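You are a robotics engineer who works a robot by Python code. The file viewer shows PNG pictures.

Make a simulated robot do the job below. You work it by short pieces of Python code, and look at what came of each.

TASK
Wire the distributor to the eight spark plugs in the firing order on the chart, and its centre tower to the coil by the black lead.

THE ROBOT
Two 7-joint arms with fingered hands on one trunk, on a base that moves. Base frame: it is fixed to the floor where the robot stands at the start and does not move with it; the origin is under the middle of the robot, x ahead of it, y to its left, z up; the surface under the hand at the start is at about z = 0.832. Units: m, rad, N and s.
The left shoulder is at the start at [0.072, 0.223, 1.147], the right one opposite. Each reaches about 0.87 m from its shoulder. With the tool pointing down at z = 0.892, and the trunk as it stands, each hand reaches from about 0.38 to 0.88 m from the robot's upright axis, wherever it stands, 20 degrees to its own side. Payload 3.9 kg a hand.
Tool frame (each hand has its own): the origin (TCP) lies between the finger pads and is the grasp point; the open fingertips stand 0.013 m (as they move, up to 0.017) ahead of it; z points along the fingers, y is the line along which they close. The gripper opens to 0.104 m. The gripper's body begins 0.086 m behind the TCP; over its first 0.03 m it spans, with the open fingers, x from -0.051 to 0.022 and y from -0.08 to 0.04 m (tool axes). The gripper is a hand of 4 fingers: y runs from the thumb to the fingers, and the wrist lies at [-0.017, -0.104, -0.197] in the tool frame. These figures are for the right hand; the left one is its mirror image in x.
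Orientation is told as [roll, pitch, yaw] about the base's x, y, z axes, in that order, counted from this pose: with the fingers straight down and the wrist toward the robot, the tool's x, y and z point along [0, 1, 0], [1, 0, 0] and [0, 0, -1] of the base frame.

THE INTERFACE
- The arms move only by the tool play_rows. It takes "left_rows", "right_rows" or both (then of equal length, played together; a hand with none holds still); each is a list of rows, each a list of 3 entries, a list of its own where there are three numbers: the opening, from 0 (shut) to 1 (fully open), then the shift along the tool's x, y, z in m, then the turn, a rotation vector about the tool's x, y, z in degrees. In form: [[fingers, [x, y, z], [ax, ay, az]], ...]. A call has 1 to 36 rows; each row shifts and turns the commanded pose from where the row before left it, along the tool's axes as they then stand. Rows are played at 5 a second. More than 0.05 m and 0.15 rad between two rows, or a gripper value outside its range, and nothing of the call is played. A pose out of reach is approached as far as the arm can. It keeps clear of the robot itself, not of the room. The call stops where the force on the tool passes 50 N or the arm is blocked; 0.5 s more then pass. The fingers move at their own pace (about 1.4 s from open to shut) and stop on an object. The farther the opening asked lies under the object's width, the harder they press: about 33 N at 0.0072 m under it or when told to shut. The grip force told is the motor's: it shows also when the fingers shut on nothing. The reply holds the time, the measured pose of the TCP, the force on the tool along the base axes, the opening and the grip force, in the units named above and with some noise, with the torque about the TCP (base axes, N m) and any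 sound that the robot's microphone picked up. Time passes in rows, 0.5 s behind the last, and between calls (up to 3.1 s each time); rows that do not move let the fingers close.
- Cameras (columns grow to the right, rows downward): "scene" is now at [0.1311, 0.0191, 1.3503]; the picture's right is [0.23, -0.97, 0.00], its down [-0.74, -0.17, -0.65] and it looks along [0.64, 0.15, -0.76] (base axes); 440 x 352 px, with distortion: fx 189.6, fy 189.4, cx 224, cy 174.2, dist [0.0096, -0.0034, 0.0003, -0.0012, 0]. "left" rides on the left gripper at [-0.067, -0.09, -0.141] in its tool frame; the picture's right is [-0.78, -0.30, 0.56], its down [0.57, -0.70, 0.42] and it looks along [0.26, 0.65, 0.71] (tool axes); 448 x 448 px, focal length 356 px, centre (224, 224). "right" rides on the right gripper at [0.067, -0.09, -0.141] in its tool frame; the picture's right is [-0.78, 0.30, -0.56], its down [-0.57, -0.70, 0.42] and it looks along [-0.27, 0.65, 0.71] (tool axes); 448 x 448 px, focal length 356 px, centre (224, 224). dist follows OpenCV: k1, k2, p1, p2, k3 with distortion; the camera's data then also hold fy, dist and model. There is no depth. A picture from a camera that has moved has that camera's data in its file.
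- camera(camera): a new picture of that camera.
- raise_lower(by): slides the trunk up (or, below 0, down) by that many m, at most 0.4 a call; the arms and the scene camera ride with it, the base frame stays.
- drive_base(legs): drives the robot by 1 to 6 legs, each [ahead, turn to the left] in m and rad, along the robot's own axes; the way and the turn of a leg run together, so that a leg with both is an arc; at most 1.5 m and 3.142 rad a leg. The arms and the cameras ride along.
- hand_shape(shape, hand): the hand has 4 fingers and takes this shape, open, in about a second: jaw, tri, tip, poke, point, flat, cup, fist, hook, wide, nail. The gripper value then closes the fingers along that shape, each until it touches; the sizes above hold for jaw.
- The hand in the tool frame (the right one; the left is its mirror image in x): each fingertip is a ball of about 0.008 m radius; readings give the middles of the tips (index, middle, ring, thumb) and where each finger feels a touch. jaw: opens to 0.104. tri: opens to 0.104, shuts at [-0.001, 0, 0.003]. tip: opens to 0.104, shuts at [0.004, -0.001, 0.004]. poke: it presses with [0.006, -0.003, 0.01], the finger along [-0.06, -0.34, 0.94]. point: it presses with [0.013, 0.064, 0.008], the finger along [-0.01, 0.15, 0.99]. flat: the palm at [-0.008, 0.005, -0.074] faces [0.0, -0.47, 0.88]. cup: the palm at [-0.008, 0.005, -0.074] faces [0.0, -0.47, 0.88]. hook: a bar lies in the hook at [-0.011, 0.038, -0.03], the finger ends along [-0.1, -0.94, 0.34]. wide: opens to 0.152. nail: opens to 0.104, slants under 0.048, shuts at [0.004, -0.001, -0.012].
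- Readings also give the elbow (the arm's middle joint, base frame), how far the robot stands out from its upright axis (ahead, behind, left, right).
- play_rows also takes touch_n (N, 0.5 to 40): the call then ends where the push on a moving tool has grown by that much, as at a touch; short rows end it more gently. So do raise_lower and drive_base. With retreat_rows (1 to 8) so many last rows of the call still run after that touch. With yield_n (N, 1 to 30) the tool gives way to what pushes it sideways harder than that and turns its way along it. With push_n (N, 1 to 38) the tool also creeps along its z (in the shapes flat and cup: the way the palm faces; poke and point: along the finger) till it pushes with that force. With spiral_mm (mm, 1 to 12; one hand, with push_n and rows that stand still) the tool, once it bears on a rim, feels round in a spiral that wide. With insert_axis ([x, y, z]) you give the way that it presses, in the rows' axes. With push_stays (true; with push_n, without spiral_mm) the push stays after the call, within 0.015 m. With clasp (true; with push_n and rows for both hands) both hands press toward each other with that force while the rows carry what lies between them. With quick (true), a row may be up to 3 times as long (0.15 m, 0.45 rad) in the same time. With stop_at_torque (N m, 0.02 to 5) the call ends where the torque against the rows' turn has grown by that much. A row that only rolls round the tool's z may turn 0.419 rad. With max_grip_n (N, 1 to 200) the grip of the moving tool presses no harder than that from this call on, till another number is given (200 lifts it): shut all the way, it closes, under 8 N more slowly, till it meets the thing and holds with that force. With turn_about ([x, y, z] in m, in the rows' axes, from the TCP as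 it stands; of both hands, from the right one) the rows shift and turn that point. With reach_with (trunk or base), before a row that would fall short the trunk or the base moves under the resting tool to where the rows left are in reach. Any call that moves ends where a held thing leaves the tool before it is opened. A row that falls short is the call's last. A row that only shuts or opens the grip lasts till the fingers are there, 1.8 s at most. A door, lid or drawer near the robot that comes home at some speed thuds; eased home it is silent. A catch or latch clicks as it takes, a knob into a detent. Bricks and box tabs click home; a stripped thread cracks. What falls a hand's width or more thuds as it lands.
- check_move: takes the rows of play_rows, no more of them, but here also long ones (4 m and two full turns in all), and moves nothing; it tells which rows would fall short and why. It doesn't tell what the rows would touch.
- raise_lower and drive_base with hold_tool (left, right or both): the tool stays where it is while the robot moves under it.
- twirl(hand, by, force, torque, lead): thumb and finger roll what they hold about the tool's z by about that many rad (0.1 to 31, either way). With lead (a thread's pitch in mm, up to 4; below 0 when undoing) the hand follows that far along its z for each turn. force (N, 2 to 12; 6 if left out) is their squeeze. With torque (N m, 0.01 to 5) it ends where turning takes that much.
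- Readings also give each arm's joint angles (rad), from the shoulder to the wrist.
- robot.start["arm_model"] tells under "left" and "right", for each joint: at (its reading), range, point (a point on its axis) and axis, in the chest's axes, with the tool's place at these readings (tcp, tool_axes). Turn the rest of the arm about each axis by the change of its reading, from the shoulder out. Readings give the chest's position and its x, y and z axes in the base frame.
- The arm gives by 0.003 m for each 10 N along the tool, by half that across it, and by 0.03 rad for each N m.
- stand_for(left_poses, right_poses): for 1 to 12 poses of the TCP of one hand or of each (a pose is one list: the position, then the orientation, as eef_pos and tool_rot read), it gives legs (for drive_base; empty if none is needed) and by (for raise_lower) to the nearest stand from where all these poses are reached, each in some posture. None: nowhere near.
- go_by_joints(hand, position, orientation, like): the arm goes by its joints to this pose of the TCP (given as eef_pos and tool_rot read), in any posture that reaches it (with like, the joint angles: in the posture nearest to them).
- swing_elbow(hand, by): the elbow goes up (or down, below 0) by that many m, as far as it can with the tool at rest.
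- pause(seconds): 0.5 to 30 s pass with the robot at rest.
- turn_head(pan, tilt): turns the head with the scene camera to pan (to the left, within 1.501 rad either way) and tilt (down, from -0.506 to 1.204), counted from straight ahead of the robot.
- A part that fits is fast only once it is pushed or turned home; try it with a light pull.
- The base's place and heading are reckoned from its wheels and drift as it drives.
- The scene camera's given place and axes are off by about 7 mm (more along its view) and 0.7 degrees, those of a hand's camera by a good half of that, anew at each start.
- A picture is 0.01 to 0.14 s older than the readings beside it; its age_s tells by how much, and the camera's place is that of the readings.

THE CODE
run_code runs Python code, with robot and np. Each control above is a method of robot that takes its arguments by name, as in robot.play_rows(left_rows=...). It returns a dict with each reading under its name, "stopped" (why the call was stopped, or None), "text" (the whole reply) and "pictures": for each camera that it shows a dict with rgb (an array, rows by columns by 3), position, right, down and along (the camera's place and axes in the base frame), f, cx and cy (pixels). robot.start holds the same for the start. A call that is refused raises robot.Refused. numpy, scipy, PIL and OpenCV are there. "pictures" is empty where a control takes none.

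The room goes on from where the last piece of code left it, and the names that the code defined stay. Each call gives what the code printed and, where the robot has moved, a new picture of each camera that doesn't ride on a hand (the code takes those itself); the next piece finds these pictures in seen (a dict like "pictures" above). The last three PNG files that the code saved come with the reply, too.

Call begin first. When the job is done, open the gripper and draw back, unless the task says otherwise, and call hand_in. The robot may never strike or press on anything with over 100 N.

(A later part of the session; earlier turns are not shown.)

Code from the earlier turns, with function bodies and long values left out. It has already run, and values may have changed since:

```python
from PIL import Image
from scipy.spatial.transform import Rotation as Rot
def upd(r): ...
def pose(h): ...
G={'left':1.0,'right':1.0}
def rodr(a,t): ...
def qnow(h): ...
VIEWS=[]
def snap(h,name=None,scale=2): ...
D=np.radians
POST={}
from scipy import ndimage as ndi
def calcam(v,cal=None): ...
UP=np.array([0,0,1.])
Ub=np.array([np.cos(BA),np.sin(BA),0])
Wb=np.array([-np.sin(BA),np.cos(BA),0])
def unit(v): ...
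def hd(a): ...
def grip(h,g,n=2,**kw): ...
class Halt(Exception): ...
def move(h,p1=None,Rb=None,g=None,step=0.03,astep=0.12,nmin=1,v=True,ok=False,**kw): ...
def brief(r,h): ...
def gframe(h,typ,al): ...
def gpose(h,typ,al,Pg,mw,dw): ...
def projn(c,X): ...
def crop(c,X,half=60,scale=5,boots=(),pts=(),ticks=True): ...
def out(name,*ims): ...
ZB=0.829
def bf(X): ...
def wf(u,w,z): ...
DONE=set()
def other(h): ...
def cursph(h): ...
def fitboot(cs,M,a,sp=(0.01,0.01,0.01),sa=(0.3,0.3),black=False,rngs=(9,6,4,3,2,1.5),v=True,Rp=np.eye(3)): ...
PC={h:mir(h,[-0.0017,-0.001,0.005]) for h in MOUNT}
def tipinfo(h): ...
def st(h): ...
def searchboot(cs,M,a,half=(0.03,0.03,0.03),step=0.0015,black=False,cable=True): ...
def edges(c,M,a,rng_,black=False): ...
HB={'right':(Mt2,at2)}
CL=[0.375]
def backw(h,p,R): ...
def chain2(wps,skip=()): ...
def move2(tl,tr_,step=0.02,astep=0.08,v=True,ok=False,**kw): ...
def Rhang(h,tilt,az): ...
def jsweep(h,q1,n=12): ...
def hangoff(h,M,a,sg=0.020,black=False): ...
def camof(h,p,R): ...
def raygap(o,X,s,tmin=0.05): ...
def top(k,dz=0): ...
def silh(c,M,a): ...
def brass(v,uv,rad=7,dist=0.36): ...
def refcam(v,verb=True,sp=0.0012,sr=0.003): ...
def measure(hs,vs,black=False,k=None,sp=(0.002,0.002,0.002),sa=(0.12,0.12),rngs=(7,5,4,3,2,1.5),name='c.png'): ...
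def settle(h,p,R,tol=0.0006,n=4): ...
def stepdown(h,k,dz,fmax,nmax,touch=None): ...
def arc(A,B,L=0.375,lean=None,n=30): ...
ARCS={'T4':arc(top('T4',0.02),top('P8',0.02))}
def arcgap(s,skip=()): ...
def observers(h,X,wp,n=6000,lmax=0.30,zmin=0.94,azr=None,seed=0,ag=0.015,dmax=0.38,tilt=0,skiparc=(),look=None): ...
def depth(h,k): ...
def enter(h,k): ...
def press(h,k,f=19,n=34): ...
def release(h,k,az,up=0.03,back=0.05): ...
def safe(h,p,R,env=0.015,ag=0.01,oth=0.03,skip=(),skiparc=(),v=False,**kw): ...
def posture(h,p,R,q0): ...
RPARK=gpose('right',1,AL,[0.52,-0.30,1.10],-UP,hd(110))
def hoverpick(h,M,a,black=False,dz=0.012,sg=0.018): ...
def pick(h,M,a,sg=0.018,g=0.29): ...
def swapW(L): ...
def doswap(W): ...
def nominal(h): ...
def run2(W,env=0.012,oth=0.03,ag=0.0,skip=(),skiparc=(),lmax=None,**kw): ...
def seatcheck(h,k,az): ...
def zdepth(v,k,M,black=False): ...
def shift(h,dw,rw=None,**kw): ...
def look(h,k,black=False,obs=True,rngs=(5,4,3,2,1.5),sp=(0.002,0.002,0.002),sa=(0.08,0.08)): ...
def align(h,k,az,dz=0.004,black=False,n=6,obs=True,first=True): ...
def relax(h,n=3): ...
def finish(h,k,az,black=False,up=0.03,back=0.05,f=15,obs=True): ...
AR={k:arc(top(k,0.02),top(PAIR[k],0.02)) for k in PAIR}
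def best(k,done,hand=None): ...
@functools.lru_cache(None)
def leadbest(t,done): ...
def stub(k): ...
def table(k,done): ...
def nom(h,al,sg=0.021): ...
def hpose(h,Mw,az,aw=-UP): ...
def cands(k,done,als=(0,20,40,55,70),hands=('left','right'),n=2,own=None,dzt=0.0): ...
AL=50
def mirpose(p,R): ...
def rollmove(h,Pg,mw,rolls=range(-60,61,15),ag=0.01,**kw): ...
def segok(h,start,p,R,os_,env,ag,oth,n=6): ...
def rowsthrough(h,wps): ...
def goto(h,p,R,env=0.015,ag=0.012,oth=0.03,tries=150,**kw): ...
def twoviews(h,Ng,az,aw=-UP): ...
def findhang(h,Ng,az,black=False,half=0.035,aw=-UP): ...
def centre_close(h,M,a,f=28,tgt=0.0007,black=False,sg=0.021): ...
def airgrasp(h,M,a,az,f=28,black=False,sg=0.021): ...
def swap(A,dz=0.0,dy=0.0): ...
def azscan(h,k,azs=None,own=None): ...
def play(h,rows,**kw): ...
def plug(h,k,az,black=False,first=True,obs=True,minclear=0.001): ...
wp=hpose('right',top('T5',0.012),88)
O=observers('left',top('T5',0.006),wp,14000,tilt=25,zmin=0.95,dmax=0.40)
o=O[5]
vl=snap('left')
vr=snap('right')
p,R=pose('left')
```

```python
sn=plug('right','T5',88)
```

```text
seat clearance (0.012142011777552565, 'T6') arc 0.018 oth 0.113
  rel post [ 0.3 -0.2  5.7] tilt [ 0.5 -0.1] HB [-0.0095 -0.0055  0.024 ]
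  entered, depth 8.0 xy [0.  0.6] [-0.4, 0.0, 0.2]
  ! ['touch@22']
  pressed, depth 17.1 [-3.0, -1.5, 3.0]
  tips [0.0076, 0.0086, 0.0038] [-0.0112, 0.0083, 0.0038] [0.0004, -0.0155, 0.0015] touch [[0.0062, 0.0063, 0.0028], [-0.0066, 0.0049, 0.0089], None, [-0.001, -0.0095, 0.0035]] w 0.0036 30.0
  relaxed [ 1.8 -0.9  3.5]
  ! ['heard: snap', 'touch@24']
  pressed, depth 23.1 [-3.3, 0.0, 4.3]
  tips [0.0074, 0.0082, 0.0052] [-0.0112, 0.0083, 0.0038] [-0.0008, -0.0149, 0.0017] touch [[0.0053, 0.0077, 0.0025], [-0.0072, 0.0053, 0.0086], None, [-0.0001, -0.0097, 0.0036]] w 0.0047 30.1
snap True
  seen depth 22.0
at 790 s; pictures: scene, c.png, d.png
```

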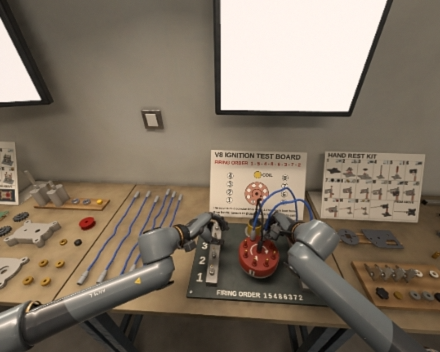

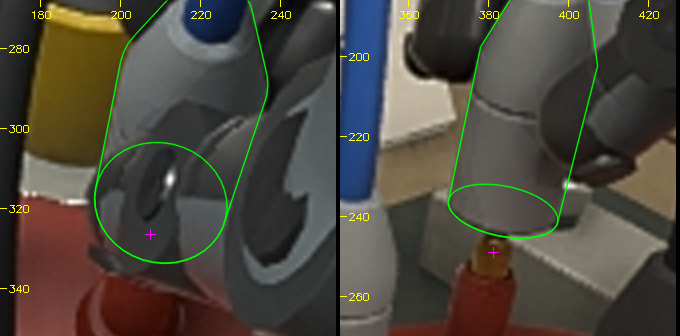

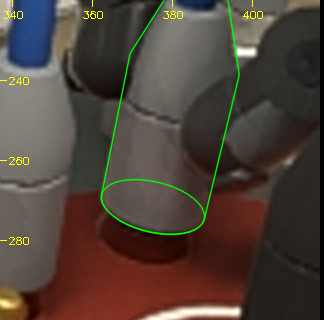

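```python
finish('right','T5',88,up=0.018,back=0.03)
p,R=pose('right'); move('right',p+np.array([-0.05,-0.012,0.0]),R,step=0.008,touch_n=5,v=False)
ARCS['T5']=AR['T5']
p,R=pose('right'); move('right',p+np.array([-0.04,-0.04,0.01]),R,step=0.01,touch_n=5); upd(robot.pause(seconds=0.5)); vr=snap('right'); vl=snap('left'); out('c.png',vl['rgb'],vr['rgb'])
```

```text
relaxed [0.8 0.4 3.8]
  ! ['touch@12']
  pressed, depth 23.1 [-2.7, -1.3, 3.1]
  tips [0.0074, 0.0082, 0.0052] [-0.0112, 0.0083, 0.0038] [-0.0008, -0.0149, 0.0017] touch [[0.0059, 0.0073, 0.003], [-0.007, 0.0053, 0.0087], None, [0.0, -0.0097, 0.0027]] w 0.0047 29.4
  relaxed [0.2 0.8 3.3]
  tips [0.0095, 0.0226, 0.0043] [-0.0112, 0.0219, 0.0042] [0.0002, -0.0227, 0.0034] touch None w 0.028 0.0
R p [0.5817, -0.0708, 0.9818] rot [0.483, -0.076, -0.035] F [0.0, 0.3, -0.6] w 0.0275 0.1 q [0.39, 0.72, -0.63, 2.07, 0.46, -1.07, 1.17] 
  seen depth 22.0
R p [0.491, -0.1232, 0.9931] rot [0.483, -0.075, -0.032] F [0.7, 0.6, 1.5] w 0.0275 0.0 q [0.06, 0.93, -0.47, 2.41, 0.46, -1.05, 1.18]
at 808 s; pictures: scene, d.png, c.png
```

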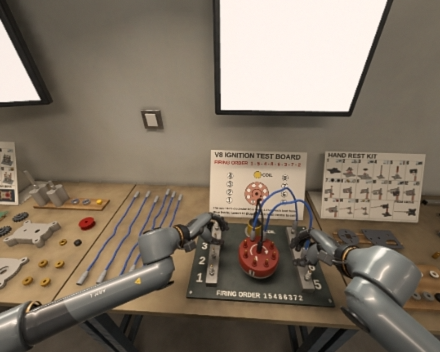

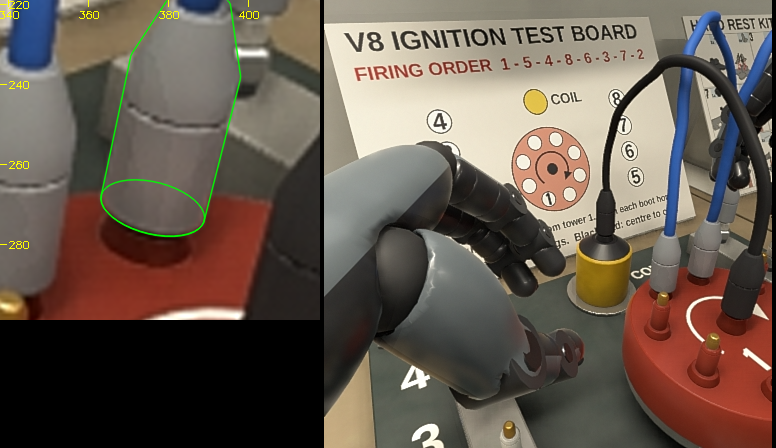

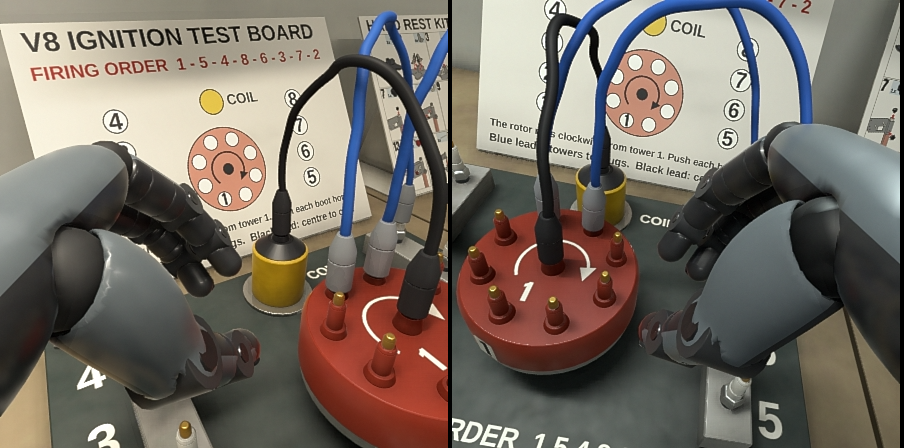

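```python
goto('right',*RPARK)
p,R=pose('left'); goto('left',p+np.array([0.0,0.15,0.06]),R)
M,a=hoverpick('left',np.array([0.3785,0.3089,ZB]),hd(187.5))
```

```text
L p [0.3947, 0.3104, 0.9954] rot [0.0, 0.0, -1.439] F [0.7, 0.1, 0.3] w 0.0281 0.1 q [-0.28, 1.43, 0.23, 2.2, 1.98, -1.24, -1.01] 
  search [0.    0.003 0.   ] 2.38
fit M [0.3784 0.3104 0.8289] a [-0.9909 -0.1345 -0.0005] n [44] rms 0.58 sd [0.0002 0.0002 0.0003 0.0092 0.005 ]
at 818 s; pictures: scene, c.png
```

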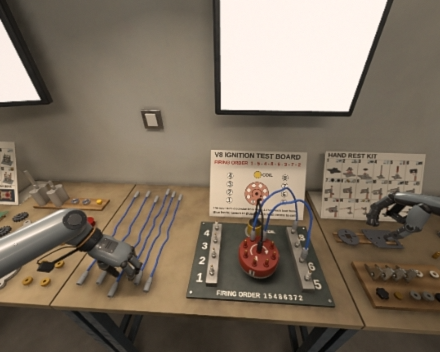

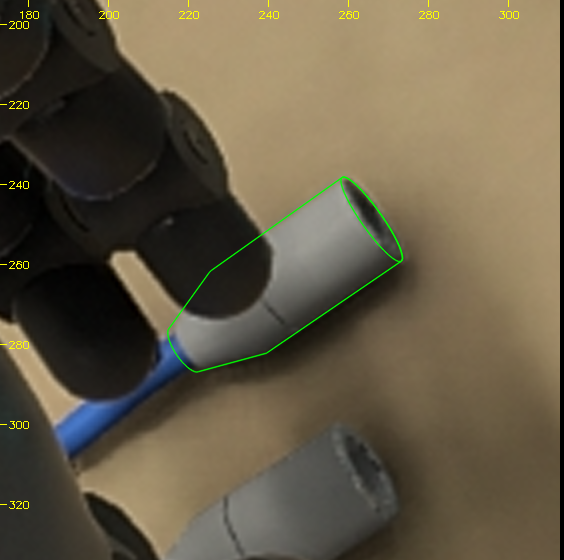

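```python
def liftleft(y0,hang=(0.53,0.17,1.46)):
    pl,Rl=pose('left'); w0=bf(pl)[1]
    safe('left',pl+UP*0.12+Ub*0.04,Rl,step=0.012)
    rollmove('left',wf(0.05,w0-0.01,1.14),UP*1.2+hd(188))
    rollmove('left',wf(0.11,min(w0-0.03,0.38),1.31),UP)
    rollmove('left',wf(0.06,0.27,hang[2]-0.02),UP)
    rollmove('left',hang,UP); tipinfo('left')
    return backw('left',*pose('left'))-UP*(CL[0]+0.02)
pick('left',M-Wb*0.001,a,g=0.26)
Ng=liftleft(0.31); print(Ng)
M,a,cs=findhang('right',Ng,85)
```

```text
settle left 2 [-0.0006 -0.0006 -0.0011]
  ! ['touch@13']
  touch at [-0.0001  0.0006 -0.0007]
  tips [-0.0075, 0.0145, 0.0046] [0.0117, 0.0136, 0.0043] [-0.0004, -0.0146, 0.0018] touch [[-0.0088, 0.0095, 0.0055], [0.0108, 0.0085, 0.0038], None, [-0.0003, -0.0097, 0.0016]] w 0.0132 14.9
  tips [-0.0075, 0.0145, 0.0046] [0.0117, 0.0136, 0.0043] [0.0001, -0.0142, 0.0035] touch [[-0.0085, 0.0091, 0.0039], [0.0106, 0.0086, 0.0028], None, [0.0002, -0.008, 0.0021]] w 0.0112 25.8
  roll 60 [ 0.4  1.   0.1  1.3  2.5 -1.5 -0.4]
  roll 15 [ 0.5  1.2  0.1  1.5  2.4 -1.1  0.6]
  roll 0 [ 0.6  1.4  0.1  1.7  2.5 -1.   0.9]
  roll 0 [ 0.6  1.4  0.1  1.9  2.4 -0.7  1.1]
  tips [-0.0075, 0.0145, 0.0046] [0.0106, 0.0127, 0.0028] [0.0002, -0.0139, 0.0033] touch [[-0.0079, 0.0085, 0.0033], [0.0113, 0.0083, 0.0023], None, [-0.0003, -0.0084, 0.0015]] w 0.0109 26.1
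[0.5307 0.1714 1.0362]
  search [-0.005  0.007 -0.001] 2.93
fit M [0.5254 0.178  1.0158] a [ 0.0135  0.0069 -0.9999] n [50, 50] rms 0.65 sd [0.0001 0.0001 0.0002 0.0043 0.0048]
at 858 s; pictures: scene, c.png
```

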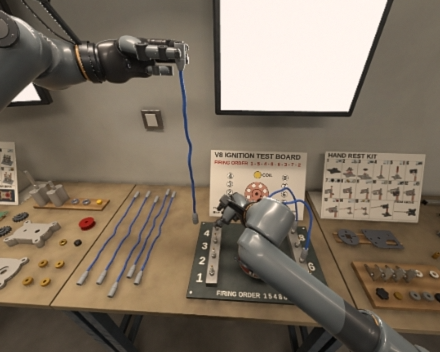

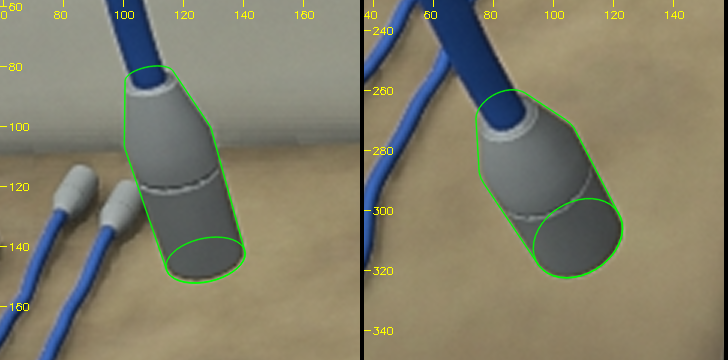

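```python
def swap(A,dz=0.0,dy=0.0,dx=0.0):
    B=other(A); sg=1 if A=='left' else -1; Y=np.array([1,sg,1.]); pa,Ra=pose(A); pb,Rb=pose(B); off=np.array([dx,dy*sg,dz])
    da=hd(-60*sg)*0.6-UP*0.5
    W=[((pa+np.array([0.0,0.06,-0.06])*Y,Ra),(pb+np.array([0.0,-0.01,0.08])*Y,Rb)),
       (gpose(A,2,0,np.array([0.52,0.31,1.28])*Y+off,unit(UP+hd(180+8*sg)),da),(np.array([0.56,0.08,1.27])*Y+off,Rhang(B,30,120*sg))),
       (gpose(A,2,0,np.array([0.49,0.29,1.21])*Y+off,hd(180-10*sg),-UP),(np.array([0.59,0.11,1.38])*Y+off,Rhang(B,75,150*sg))),
       (gpose(A,2,0,np.array([0.50,0.25,1.15])*Y+off,unit(hd(180-20*sg)-UP*0.3),-UP),(np.array([0.60,0.13,1.44])*Y+off,Rhang(B,100,165*sg)))]
    if A=='right': W=[(b,a_) for a_,b in W]
    run2(W,lmax=0.39)
    tipinfo(B); grip(A,0.7,4,max_grip_n=200); HB.pop(A); upd(robot.pause(seconds=1))
    p,R=pose(A); move(A,p+np.array([-0.01,0.01,0.05])*Y,R,step=0.012,v=False); move(A,np.array([0.52,0.42,1.2])*Y+off,R,v=False)
    upd(robot.pause(seconds=1)); tipinfo(B); print(qnow(A).round(1),qnow(B).round(1))
airgrasp('right',M,a,85,sg=0.0195)
swap('left')
```

```text
err d 1.3 m 0.3 y 2.2
  err d 1.2 m -0.6 y 2.3
  err d -1.1 m 0.4 y 0.8
  err d -1.0 m -0.7 y -1.1
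  err d 0.4 m 0.2 y 2.5
  tips [0.0075, 0.0133, 0.0043] [-0.0106, 0.0123, 0.0042] [-0.001, -0.0131, 0.003] touch [[0.006, 0.0093, 0.0037], [-0.0079, 0.0084, 0.0071], None, [-0.0007, -0.007, 0.0029]] w 0.0073 28.6
  inhand M [-0.0121 -0.0036  0.0214] a [-0.552  -0.1237  0.8246] alpha 56.2 s 0.0196 off [ 0.0004 -0.0002  0.0003]
  tips [0.0076, 0.0133, 0.0051] [-0.0108, 0.0125, 0.0031] [-0.0031, -0.0118, 0.0018] touch [[0.0059, 0.0091, 0.0033], [-0.0077, 0.0096, 0.0083], None, [-0.0024, -0.008, 0.0017]] w 0.0064 28.3
  ! ['heard: thud']
  tips [0.0076, 0.0133, 0.0051] [-0.0108, 0.0125, 0.0031] [-0.0031, -0.0118, 0.0018] touch [[0.0062, 0.0093, 0.0029], [-0.0079, 0.0086, 0.0076], None, [-0.003, -0.0063, 0.0022]] w 0.005 28.0
[ 0.8  1.4 -0.2  1.4  2.2 -1.9 -1.6] [ 1.9  0.7 -1.4  1.8  0.2 -1.2  0.1]
at 892 s; pictures: scene, c.png
```

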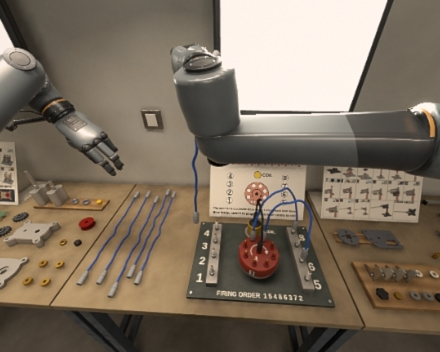

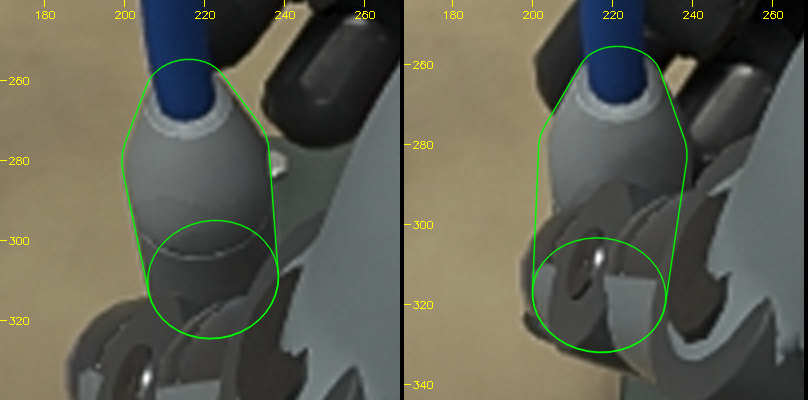

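```python
posture('left',*gpose('left',1,AL,[0.53,0.40,1.10],-UP,hd(-100)),[0.16,1.28,0.2,1.78,1.76,-1.35,0.02])
upd(robot.pause(seconds=3))
Ng=pose('right')[0]+np.array([-0.065,0.027,-0.40])
M,a,cs=findhang('left',Ng,-90); out('d.png',*[crop(c,M+UP*0.02,50,3,[(M,a)]) for c in cs])
```

```text
L p [0.5308, 0.4011, 1.1041] rot [-0.701, 0.0, -0.171] F [0.4, 0.4, 0.7] w 0.0701 0.0 q [0.1, 1.18, 0.3, 1.7, 1.85, -1.34, 0.18] 
  search [-0.019  0.015  0.007] 2.6
fit M [0.5163 0.1714 1.0276] a [-0.0524  0.0174 -0.9985] n [49, 28] rms 0.59 sd [0.0002 0.0002 0.0002 0.0072 0.0071]
at 903 s; pictures: scene, c.png, d.png
```

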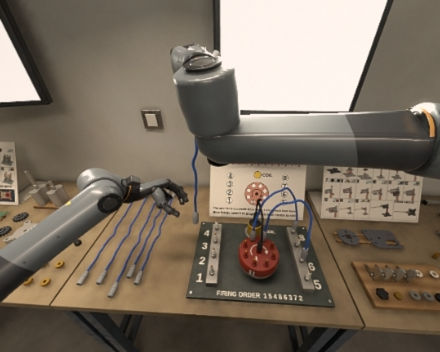

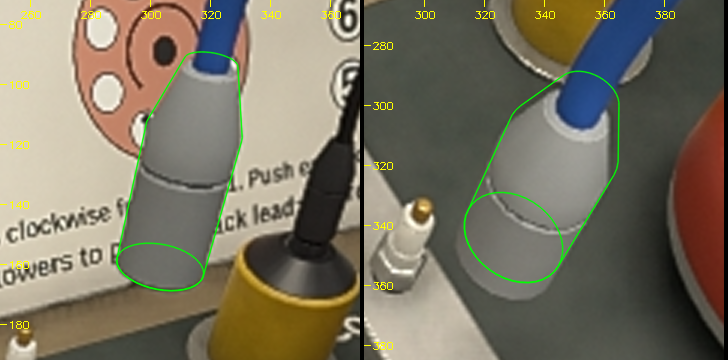

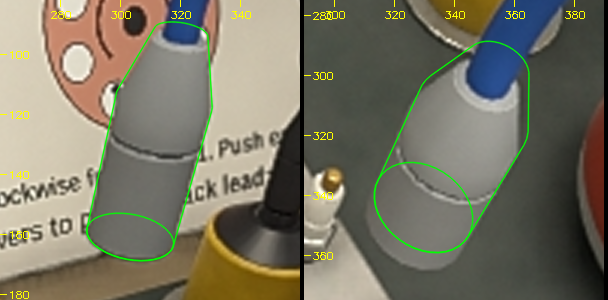

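```python
upd(robot.pause(seconds=4))
vs=twoviews('left',M-a*0.02,-90); cs=[calcam(v) for v in vs]
M=searchboot(cs,M,a,half=(0.012,0.012,0.012),step=0.001); M,a=fitboot(cs,M,a,sa=(0.2,0.2),rngs=(8,6,4,3,2,1.5))
out('d.png',*[crop(c,M+UP*0.02,50,3,[(M,a)]) for c in cs])
airgrasp('left',M,a,-90,sg=0.0195); tipinfo('right')
azscan('right','P4'); azscan('left','T3',azs=range(0,91,10),own='T3')
```

```text
search [-0.002  0.002  0.002] 2.85
fit M [0.515  0.1729 1.0287] a [-0.0703  0.0321 -0.997 ] n [49, 50] rms 0.60 sd [0.0001 0.0001 0.0002 0.0043 0.0045]
  err d 1.2 m 0.4 y 0.1
  err d 0.1 m 1.1 y -0.7
  tips [-0.0074, 0.0118, 0.0034] [0.011, 0.0114, 0.0043] [-0.0001, -0.0136, 0.0021] touch [[-0.0062, 0.0078, 0.0024], [0.0092, 0.0067, 0.0049], None, [0.0005, -0.0072, 0.0016]] w 0.0096 26.6
  inhand M [ 0.0136 -0.0017  0.0217] a [ 0.5549 -0.0811  0.8279] alpha 56.2 s 0.0205 off [ 0.0005  0.0009 -0.0003]
  tips [0.0078, 0.0126, 0.0038] [-0.0105, 0.011, 0.0041] [-0.0024, -0.0131, 0.0025] touch [[0.0056, 0.0093, 0.003], [-0.0082, 0.0078, 0.0065], None, [-0.0022, -0.0067, 0.0021]] w 0.0049 27.2
right P4 0:X e5 a93 m0.0 | 15: e6 a90 m0.0 | 30: e12 a72 m0.2 | 45: e22 a56 m0.4 | 60: e18 a47 m0.5 | 75: e17 a36 m0.6 | 90: e16 a3 m0.7 | 105: e3 a-39 m0.8 | 120: e14 a-41 m0.8 | 135: e14 a-39 m0.7 | 150:X e13 a-39 m0.2
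left T3 0: e-3 a-1 m0.1 o22 | -10: e1 a5 m0.2 o21 | -20: e5 a10 m0.3 o21 | -30: e9 a15 m0.4 o20 | -40: e8 a19 m0.5 o19 | -50: e5 a18 m0.6 o19 | -60: e2 a15 m0.5 o18 | -70: e2 a12 m0.5 o18 | -80: e3 a10 m0.4 o18 | -90: e2 a8 m0.4 o18
at 920 s; pictures: scene, d.png, c.png
```

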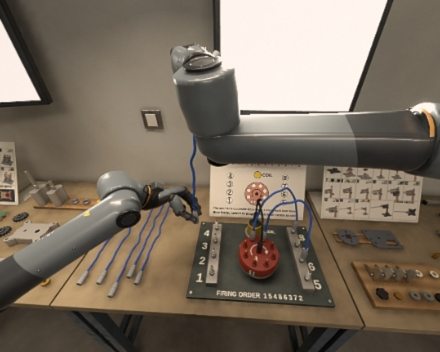

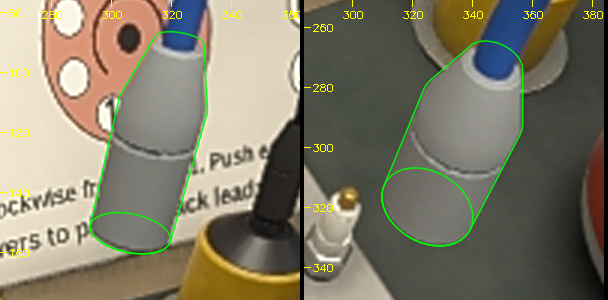

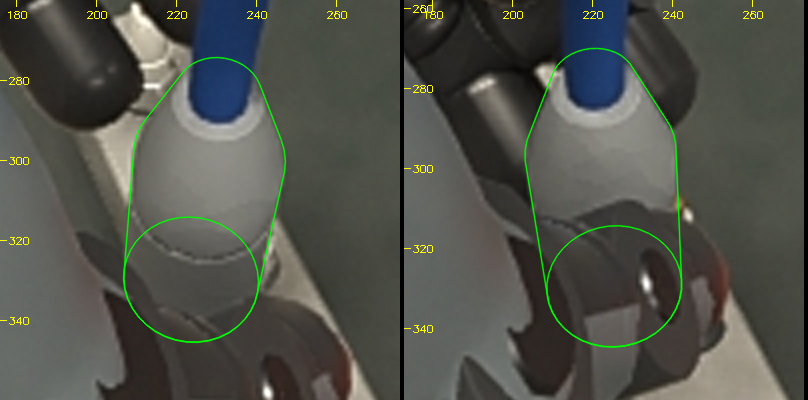

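```python
wp=hpose('right',top('P4',0.02),75)
O=observers('left',top('P4',0.008),wp,6000,tilt=20,look=(-100,-45),lmax=0.25)
o=min(O,key=lambda c:abs(c[5]+75)); ob=(o[1],o[2])
W=[(hpose('left',[0.56,0.28,1.03],-105),(np.array([0.59,0.14,1.30]),Rhang('right',40,125))),
   ((ob[0]+np.array([0,0.03,0.04]),ob[1]),hpose('right',[0.60,0.15,1.10],80)),(ob,wp)]
run2(W,step=0.015,lmax=0.4); upd(robot.pause(seconds=1)); tipinfo('right')
M,a=look('right','P4',rngs=(9,7,5,4,3,2,1.5),sp=(0.003,0.003,0.003),sa=(0.2,0.2)); Image.open('c.png').save('e.png')
```

```text
0 az -128 tilt 11 [0.684 0.287 0.973] look -80 down 38 dist 0.33 [382. 268.]
  1 az -128 tilt 18 [0.653 0.251 0.964] look -68 down 36 dist 0.30 [332. 283.]
  2 az -115 tilt 13 [0.591 0.258 0.94 ] look -51 down 33 dist 0.31 [299. 232.]
  tips [0.0078, 0.0126, 0.0038] [-0.0105, 0.011, 0.0041] [-0.0024, -0.0131, 0.0025] touch [[0.0055, 0.0088, 0.0029], [-0.0082, 0.0079, 0.0062], None, [-0.0021, -0.0063, 0.0023]] w 0.0048 27.3
  rel post [ 3.1 -0.7 18.8] tilt [1.3 5.9] HB [-0.0125 -0.0001  0.0214]
at 932 s; pictures: scene, c.png, e.png
```

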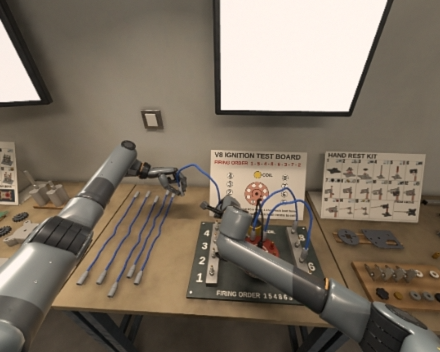

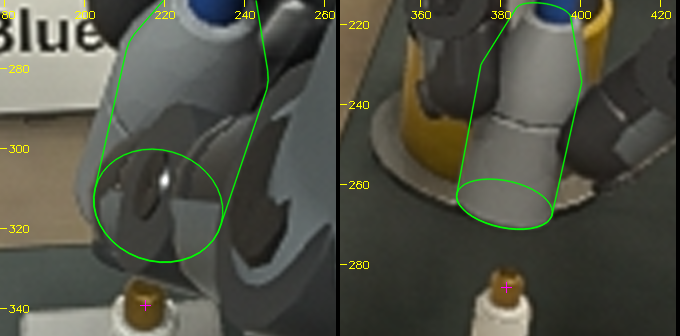

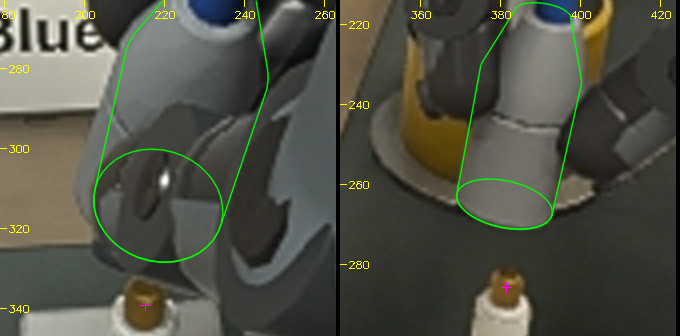

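```python
def support(cs,M,a,black=False):
    t=0
    for c in cs:
        good,uv,n=edges(c,M,a,2,black); r_=((projn(c,silh(c,M,a)[0])-uv)*n).sum(1)[good]; t+=np.exp(-(r_/0.8)**2).sum()
    return t
def look(h,k,black=False,obs=True,wide=False,**kw):
    vs=[snap(h)]+([snap(other(h))] if obs else []); cs=[refcam(v,False) for v in vs]; p,R=pose(h); Mt,at=HB[h]; Bt=Mt-at*0.035; o=[]
    for da,dy in ([(0,0),(7,0),(14,0),(-7,0),(7,5),(7,-5),(20,0)] if wide else [(0,0),(4,0),(-4,0)]):
        a0=rodr(np.array([0,1.,0]),D(da)*(1 if h=='right' else -1))@rodr(np.array([1.,0,0]),D(dy))@at
        M,a=fitboot(cs,p+R@(Bt+a0*0.035),R@a0,sp=(0.003,)*3,sa=(0.12,0.12),black=black,Rp=R,v=False,rngs=(8,6,4,3,2,1.5) if wide else (4,3,2,1.5)); o.append((support(cs,M,a,black),M,a))
    sc,M,a=max(o,key=lambda t:t[0]); HB[h]=(R.T@(M-p),R.T@a); at=HB[h][1]
    print('  rel post',((M-top(k))*1000).round(1),'tilt',np.degrees(a[:2]).round(1),'alpha %.0f sup %.0f'%(np.degrees(np.arctan2(at[2],abs(at[0]))),sc))
    out('c.png',*[crop(c,M-a*0.010,42,4,[(M,a)],[POST[k]]) for c in cs]); return M,a
M,a=look('right','P4',wide=True)
```

```text
rel post [ 2.8  2.1 20.5] tilt [2.8 9.4] alpha 66 sup 58
at 932 s; pictures: c.png
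```

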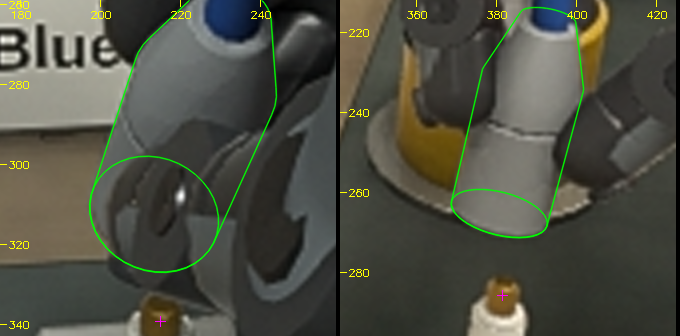

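```python
def press(h,k,f=21,n=36):
    grip(h,0.0,2,max_grip_n=30); p,R=pose(h); r=play(h,[[0.0,(R.T@(-UP*0.001)).tolist(),[0,0,0]]]*n,touch_n=f)
    print('  pressed, depth %.1f'%depth(h,k),r[h+'_force'],r[h+'_grip_width']); return 'snap' in r['text']
sn=plug('right','P4',75)
if sn:
    finish('right','P4',75,back=0.035)
    p,R=pose('right'); safe('right',p+np.array([-0.06,0.0,0.02]),R,ag=0.005)
    wp=hpose('left',top('T3',0.012),-35)
    O=observers('right',top('T3',0.006),wp,14000,tilt=25,zmin=0.95,dmax=0.40)
```

```text
seat clearance (0.01805321730776479, 'P3') arc 0.054 oth 0.141
  rel post [-0.7  0.1  8.5] tilt [ 3.1 -0.8] alpha 66 sup 50
  rel post [-0.8 -0.6  0.2] tilt [-4.9  2.2] alpha 67 sup 51
  rel post [-0.6 -0.4  3.1] tilt [ 0.7 -0.3] alpha 67 sup 53
  entered, depth 9.4 xy [-1.  -0.7] [0.6, -0.2, -0.7]
  ! ['heard: snap', 'touch@31']
  pressed, depth 25.0 [-0.9, -0.5, 3.1] 0.006
snap True
  seen depth 23.0
  relaxed [-0.9 -0.2  4.9]
  ! ['touch@13']
  pressed, depth 25.2 [-1.3, 0.1, 3.8] 0.006
  relaxed [0.4 0.4 3.9]
  tips [0.0083, 0.0224, 0.0034] [-0.0108, 0.0215, 0.0039] [-0.0014, -0.0217, 0.0031] touch None w 0.0268 0.0
R p [0.6244, 0.1051, 0.961] rot [0.397, -0.158, -0.257] F [0.4, -0.2, 0.4] w 0.0267 0.0 q [0.84, 0.31, -1.1, 1.58, 0.06, -1.25, 1.74] 
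  seen depth 21.2
  0 az 81 tilt 24 [ 0.416 -0.037  0.962] look 15 down 23 dist 0.31 [180. 220.]
  1 az 85 tilt 21 [ 0.469 -0.079  0.965] look 30 down 27 dist 0.29 [117. 237.]
  2 az 96 tilt 25 [ 0.467 -0.145  0.96 ] look 45 down 21 dist 0.33 [ 84. 215.]
  3 az 129 tilt 21 [ 0.605 -0.16   1.05 ] look 86 down 36 dist 0.37 [ 57. 304.]
  4 az 138 tilt 2 [ 0.613 -0.215  0.968] look 96 down 27 dist 0.38 [ 57. 152.]
at 962 s; pictures: scene, c.png, d.png
```

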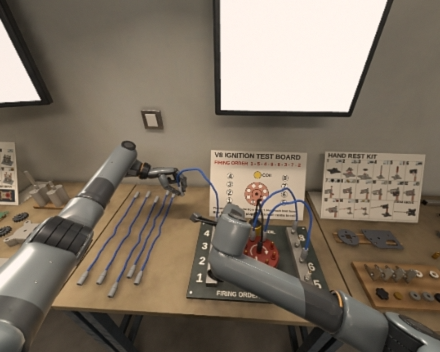

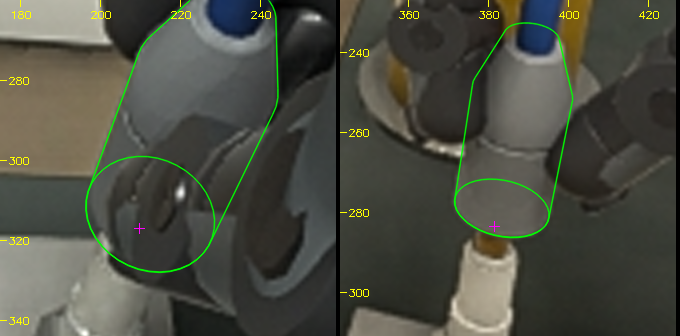

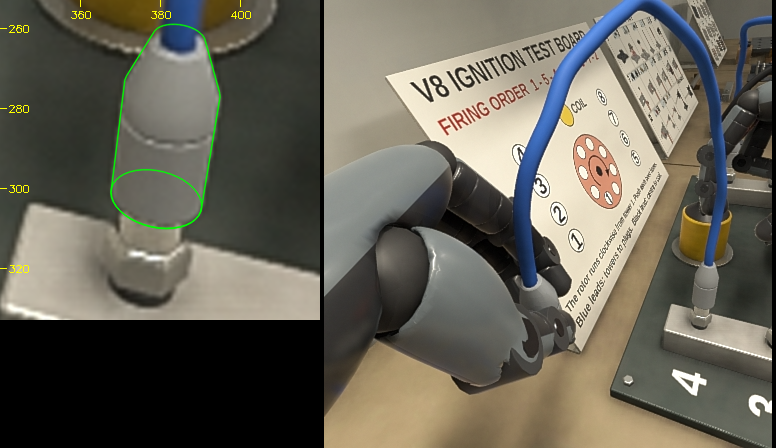

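```python
p,R=pose('right'); goto('right',*gpose('right',1,AL,[0.47,-0.02,1.06],-UP,hd(85)),ag=0.008)
goto('right',*RPARK); o=O[4]; goto('right',o[1],o[2],ag=0.008)
for Mw,az in (([0.58,0.24,1.02],-100),([0.535,0.16,1.03],-70),([0.525,0.07,1.0],-45),(top('T3',0.03)+np.array([-0.012,0.012,0]),-35),(top('T3',0.014),-35)):
    safe('left',*hpose('left',Mw,az),step=0.012,ag=0.003,env=0.005)
upd(robot.pause(seconds=1)); tipinfo('left'); M,a=look('left','T3',wide=True); out('d.png',VIEWS[-2]['rgb'],VIEWS[-1]['rgb'])
```

```text
Traceback (most recent call last):
  File "code123", line 3, in <module>
    goto('right',*RPARK); o=O[4]; goto('right',o[1],o[2],ag=0.008)
    ~~~~^^^^^^^^^^^^^^^^
  File "code99", line 33, in goto
    raise Halt('no path for '+h)
Halt: no path for right
at 965 s; pictures: scene
```

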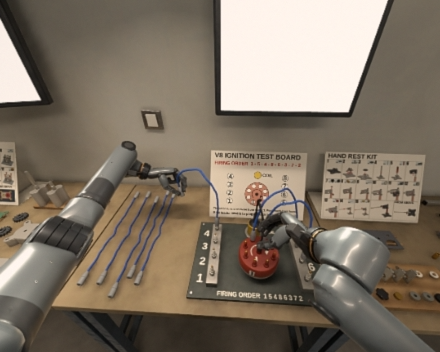

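```python
print(qnow('right'))
def goto(h,p,R,env=0.015,ag=0.012,oth=0.03,tries=400,spread=0.45,**kw):
    p=np.array(p); os_=cursph(other(h)); s0=st(h); rg=np.random.default_rng(1); rv=Rot.from_matrix(s0[1].T@R).as_rotvec(); V=[]
    for i in range(tries):
        t=rg.uniform(0.1,0.9); v=s0[0]+(p-s0[0])*t+rg.normal(0,1,3)*[0.06,0.06,0.06]+UP*0.02; tt=np.clip(t+rg.normal(0,0.25),0,1)
        w=rg.normal(0,1,3)*[0.6,0.6,1]*spread*(0 if h in HB or i%3==0 else 1)
        V.append((np.linalg.norm(v-s0[0])+np.linalg.norm(v-p)+0.05*np.linalg.norm(w),[(v,Rot.from_rotvec(w).as_matrix()@s0[1]@Rot.from_rotvec(rv*tt).as_matrix())]))
    V.sort(key=lambda x:x[0]); nchk=0; t=''
    for via in [[]]+[v for _,v in V]:
        s=s0
        for w in via+[(p,R)]:
            s=segok(h,s,*w,os_,env,ag,oth,n=int(np.clip(np.linalg.norm(w[0]-s[0])/0.02,3,14)))
            if s is None: break
        if s is None: continue
        nchk+=1; t=robot.check_move(**{h+'_rows':rowsthrough(h,via+[(p,R)])[:36]})['text']
        if t.startswith('every'):
            for w in via+[(p,R)]: move(h,*w,v=False,**kw)
            return
        if nchk>30: break
    raise Halt('no path for %s (%d) %s'%(h,nchk,t[:200]))
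goto('right',*RPARK); o=O[4]; goto('right',o[1],o[2],ag=0.008)
for Mw,az in (([0.58,0.24,1.02],-100),([0.535,0.16,1.03],-70),([0.525,0.07,1.0],-45),(top('T3',0.03)+np.array([-0.012,0.012,0]),-35),(top('T3',0.014),-35)):
    safe('left',*hpose('left',Mw,az),step=0.012,ag=0.003,env=0.005)
upd(robot.pause(seconds=1)); tipinfo('left'); M,a=look('left','T3',wide=True); out('d.png',VIEWS[-2]['rgb'],VIEWS[-1]['rgb'])
```

```text
[ 0.274  0.744 -0.616  2.482  0.412 -1.25   1.489]
  tips [-0.0066, 0.0076, 0.003] [0.0096, 0.0121, 0.003] [0.0002, -0.012, 0.0019] touch [[-0.0037, 0.006, 0.0014], [0.0086, 0.0084, 0.0028], None, [0.0024, -0.0069, 0.0007]] w 0.0092 27.9
  rel post [-3.5  5.6 16.6] tilt [-3.3  4.1] alpha 51 sup 28
at 982 s; pictures: scene, c.png, d.png
```

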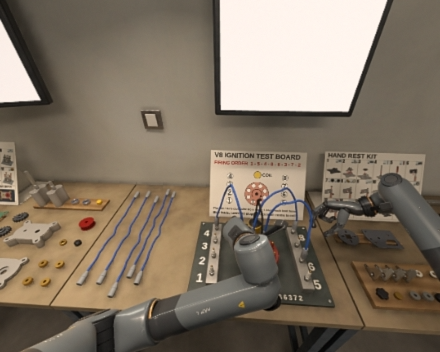

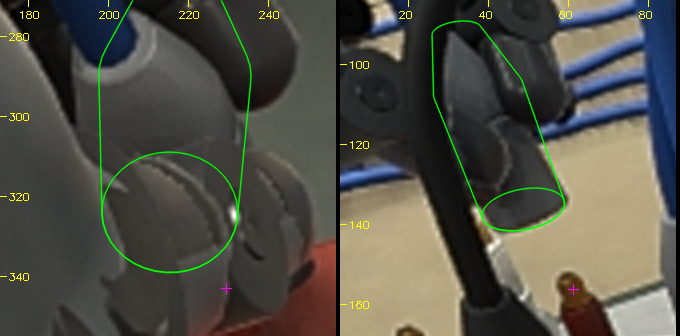

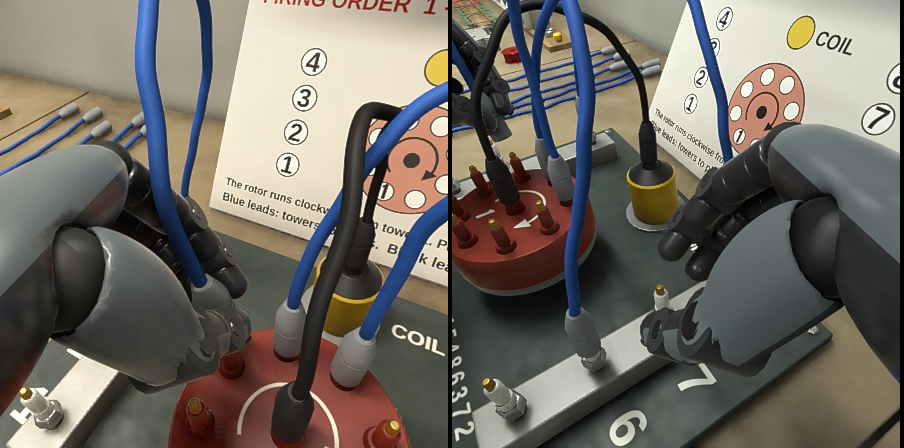

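```python
def look(h,k,black=False,obs=True,wide=False,**kw):
    vs=[snap(h)]+([snap(other(h))] if obs else []); cs=[refcam(v,False) for v in vs]; p,R=pose(h); Mt,at=HB[h]; Bt=Mt-at*0.035; o=[]; starts=[]
    for da in (0,4,-4):
        a0=rodr(np.array([0,1.,0]),D(da))@at; starts.append((Bt+a0*0.035,a0))
    if wide:
        C=[]
        for al in range(44,92,6):
            m,d=gframe(h,1,al)
            for ay in (-0.18,-0.08,0.02):
                a0=unit(m+[0,ay,0]); M0=searchboot(cs,p+R@(PC[h]+a0*0.02),R@a0,half=(0.005,0.005,0.005),step=0.00125,black=black,quiet=True); C.append((LASTSC[0],R.T@(M0-p),a0))
        C.sort(key=lambda t:-t[0]); starts+=[c[1:] for c in C[:6]]
    for M0,a0 in starts:
        M,a=fitboot(cs,p+R@M0,R@a0,sp=(0.003,)*3,sa=(0.12,0.12),black=black,Rp=R,v=False,rngs=(6,4,3,2,1.5) if wide else (4,3,2,1.5)); o.append((support(cs,M,a,black),M,a))
    sc,M,a=max(o,key=lambda t:t[0]); HB[h]=(R.T@(M-p),R.T@a); at=HB[h][1]; LASTSC[1]=sc
    print('  rel post',((M-top(k))*1000).round(1),'tilt',np.degrees(a[:2]).round(1),'alpha %.0f sup %.0f'%(np.degrees(np.arctan2(at[2],abs(at[0]))),sc))
    out('c.png',*[crop(c,M-a*0.012,42,4,[(M,a)],[POST[k]]) for c in cs]); return M,a
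LASTSC=[0,0]; _FC={}
def feats(c,black):
    key=(id(c['rgb']),black)
    if key not in _FC:
        if len(_FC)>6:_FC.clear()
        im=ndi.gaussian_filter(c['rgb'].astype(float),(0.8,0.8,0)); L=im.mean(-1); ch=(im[...,0]-im[...,2])/(im[...,0]+im[...,2]+20); gr=(im[...,1]-(im[...,0]+im[...,2])/2)/(L*2+20)
        grey=np.exp(-(ch/0.07)**2-(gr/0.025)**2)*((L<75) if black else ((L>60)&(L<225))); blue=grey if black else np.clip(-ch/0.25,0,1)
        f=np.stack([np.log(L+15)*0.6,2.2*ch,4*gr],-1); _FC[key]=(grey,blue,np.gradient(f,axis=1),np.gradient(f,axis=0),c['rgb'])
    return _FC[key][:4]
def searchboot(cs,M,a,half=(0.03,0.03,0.03),step=0.0015,black=False,cable=True,quiet=False):
    g=np.stack(np.meshgrid(*[np.arange(-h_,h_+1e-9,step) if h_>0 else np.zeros(1) for h_ in half],indexing='ij'),-1).reshape(-1,3)
    def score(g):
        tot=np.zeros(len(g))
        for c in cs:
            grey,blue,gx,gy=feats(c,black); X,N=silh(c,M,a); n=projn(c,X+N*1e-3)-projn(c,X); n/=np.linalg.norm(n,axis=1)[:,None]
            def lk(A,Xs):
                uv=projn(c,Xs[None]+g[:,None]); iu=np.clip(uv[...,0].astype(int),0,A.shape[1]-1); iv=np.clip(uv[...,1].astype(int),0,A.shape[0]-1); return A[iv,iu]
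            E=np.linalg.norm(lk(gx,X[::2])*n[None,::2,0,None]+lk(gy,X[::2])*n[None,::2,1,None],axis=-1)
            e2=unit(np.cross(a,c['position']-M)); Xi=np.array([M-a*s+e2*r_ for s in (0.004,0.014,0.027) for r_ in (-0.006,0,0.006)]+[M-a*0.032])
            tot+=np.minimum(E/0.06,1).mean(1)*1.5+lk(grey,Xi).mean(1)
            if cable: tot+=lk(blue,np.array([M-a*s for s in (0.045,0.049,0.053,0.058)])).mean(1)*0.7
        return tot
    sc=np.concatenate([score(x) for x in np.array_split(g,max(1,len(g)//40000+1))]); i=sc.argmax(); LASTSC[0]=sc[i]/len(cs)
    if not quiet: print('  search',g[i],round(sc[i]/len(cs),2))
    return M+g[i]
M,a=look('left','T3',wide=True); tipinfo('left')
```

```text
rel post [-1.9 -0.6 17.7] tilt [ 9.8 -8.6] alpha 69 sup 40
  tips [-0.0066, 0.0076, 0.003] [0.0096, 0.0121, 0.003] [0.0002, -0.012, 0.0019] touch [[-0.0037, 0.006, 0.0014], [0.0086, 0.0084, 0.0028], None, [0.0024, -0.0069, 0.0007]] w 0.0092 27.9
at 982 s; pictures: c.png
```

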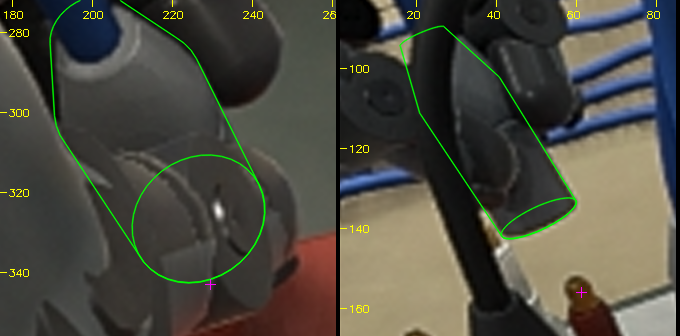

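```python
sn=plug('left','T3',-40); tipinfo('left')
```

```text
seat clearance (0.00952556562423563, 'C') arc 0.016 oth 0.187
  rel post [ 1.  -0.4  5.9] tilt [1.8 0. ] alpha 70 sup 27
  ! ['touch@10']
  entered, depth 5.4 xy [-0.1 -1.5] [-0.7, -0.1, -0.1]
  ! ['heard: snap']
  pressed, depth 35.9 [6.7, -4.2, 10.8] 0.0084
snap True
  seen depth 20.4
  tips [-0.0068, 0.0053, 0.0021] [0.0108, 0.011, 0.0025] [-0.0085, -0.0011, -0.0022] touch [None, [0.0089, 0.008, 0.0015], None, [-0.005, -0.0025, -0.0055]] w 0.0084 29.8
at 995 s; pictures: scene, c.png, d.png
```

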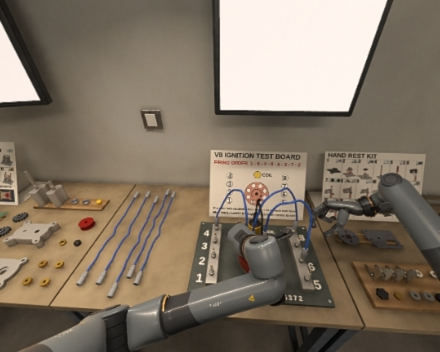

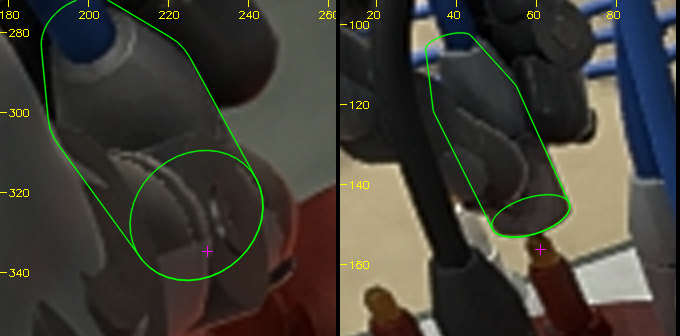

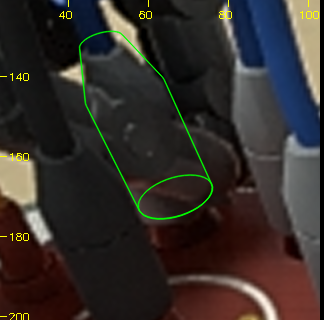

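```python
p,R=pose('left'); G['left']=0.22
r=play('left',[[0.22,(R.T@(UP*0.003)).tolist(),[0,0,0]]]*3+[[0.22,[0,0,0],[0,0,0]]]*4,max_grip_n=200); brief(r,'left'); tipinfo('left')
HB.pop('left'); DONE.add('T3')
p,R=pose('left'); move('left',p+UP*0.02,R,step=0.004,g=0.26,touch_n=6); upd(robot.pause(seconds=0.6)); tipinfo('left')
vl=snap('left'); vr=snap('right'); cs=[refcam(vl),refcam(vr)]
M,a=fitboot(cs,top('T3',-0.0225),-UP,sp=(0.001,0.001,0.004),sa=(0.05,0.05),rngs=(6,4,3,2,1.5)); print(M-top('T3'))
out('c.png',*[crop(c,M+UP*0.02,50,4,[(M,a)]) for c in cs])
```

```text
L p [0.5478, 0.0168, 0.9297] rot [-0.363, -0.102, 0.878] F [0.4, 0.1, -0.1] w 0.0234 0.0 q [0.48, 0.26, -0.98, 1.79, -0.29, -1.78, 1.98] 
  tips [-0.0087, 0.0188, 0.0043] [0.0111, 0.0193, 0.0023] [-0.0003, -0.0191, 0.0032] touch None w 0.0234 0.0
L p [0.5486, 0.0165, 0.9498] rot [-0.364, -0.1, 0.879] F [0.8, 0.4, 0.0] w 0.0263 0.0 q [0.51, 0.26, -0.97, 1.82, -0.27, -1.83, 1.96] 
  tips [-0.0086, 0.0214, 0.0042] [0.0105, 0.0206, 0.0042] [0.0003, -0.0217, 0.0025] touch None w 0.0263 0.0
  ref left ['T6'] before [-2.8  1.4] rms 0.03 [-0.0008  0.0005  0.0002 -0.0004 -0.0007  0.0005]
  ref right ['T2', 'T6', 'T7', 'P5', 'P7'] before [-4.1  0. ] rms 0.53 [-0.0023 -0.0004 -0.0009  0.0003 -0.0012 -0.0029]
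fit M [0.5452 0.0199 0.918 ] a [ 0.0315 -0.0277 -0.9991] n [17, 20] rms 0.84 sd [0.0002 0.0004 0.0003 0.0202 0.0113]
[-0.0004  0.0004 -0.023 ]
at 999 s; pictures: scene, c.png
```

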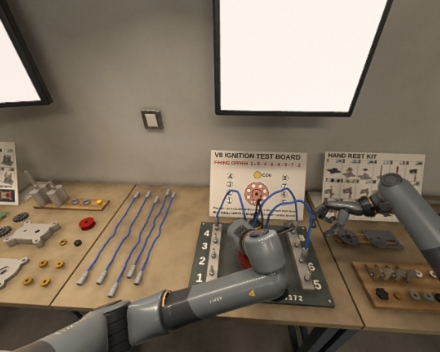

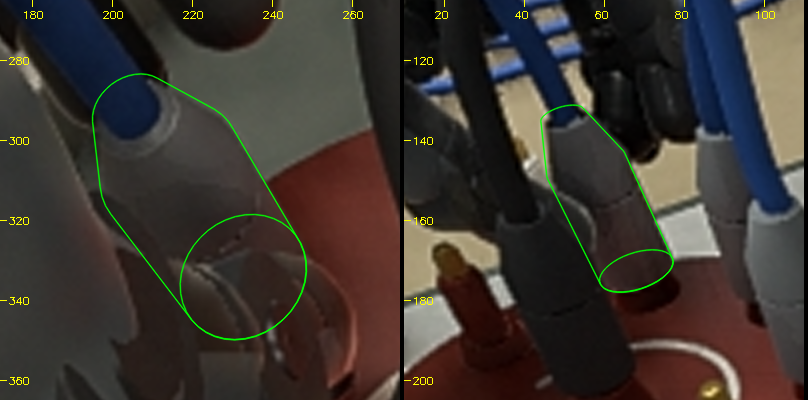

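```python
def regrasp(h,k,az,al,dep=0.023):
    global AL
    keep=AL; AL=al
    try:
        m,d=gframe(h,1,AL); M=top(k,-dep); pg,Rg=gpose(h,1,AL,M+UP*0.0205,-UP,hd(az)); pg=pg-Rg@d*0.0007
        move(h,pg,Rg,step=0.004,g=0.26,v=False,touch_n=6); upd(robot.pause(seconds=0.6)); centre_close(h,M,-UP,28,sg=0.0205)
    finally: AL=keep
regrasp('left','T3',-40,68); print('depth by hand',depth('left','T3'))
finish('left','T3',-40,up=0.02,back=0.035)
ARCS['T3']=AR['T3']
p,R=pose('left'); move('left',p+np.array([-0.04,0.02,0.01]),R,step=0.008,touch_n=5)
```

```text
err d -1.8 m 1.2 y -1.6
  err d 1.1 m -0.1 y 0.5
  err d 1.1 m -0.1 y 0.5
  err d 1.1 m -0.1 y 0.4
  err d -1.3 m -0.3 y 1.5
  err d 0.6 m -0.4 y 1.0
  tips [-0.0085, 0.0105, 0.0041] [0.0108, 0.0085, 0.004] [0.0, -0.0159, 0.0036] touch [[-0.0049, 0.006, 0.0031], [0.007, 0.0045, 0.0094], None, [0.0, -0.011, 0.0026]] w 0.0079 19.4
  inhand M [ 0.0069 -0.0023  0.0257] a [ 0.3136 -0.0516  0.9481] alpha 71.7 s 0.0213 off [-0.0015 -0.0002  0.0005]
depth by hand 23.85037466555595
  relaxed [-0.6  0.9  0.9]
  ! ['touch@11']
  pressed, depth 23.0 [-2.1, 1.3, 3.2] 0.007
  relaxed [0.5 0.1 2.6]
  tips [-0.009, 0.022, 0.0034] [0.0104, 0.0209, 0.0042] [0.0004, -0.0229, 0.0032] touch None w 0.0269 0.0
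L p [0.5177, 0.0445, 0.9832] rot [-0.386, -0.002, 0.873] F [-0.7, 0.5, 0.4] w 0.0269 0.0 q [0.41, 0.3, -0.87, 2.04, -0.23, -1.89, 1.88] 
  seen depth 21.6
L p [0.4795, 0.0648, 0.9928] rot [-0.386, -0.002, 0.873] F [-0.3, -1.0, -0.3] w 0.0269 0.0 q [0.33, 0.37, -0.89, 2.21, -0.26, -1.96, 1.87]
at 1022 s; pictures: scene, c.png, d.png
```

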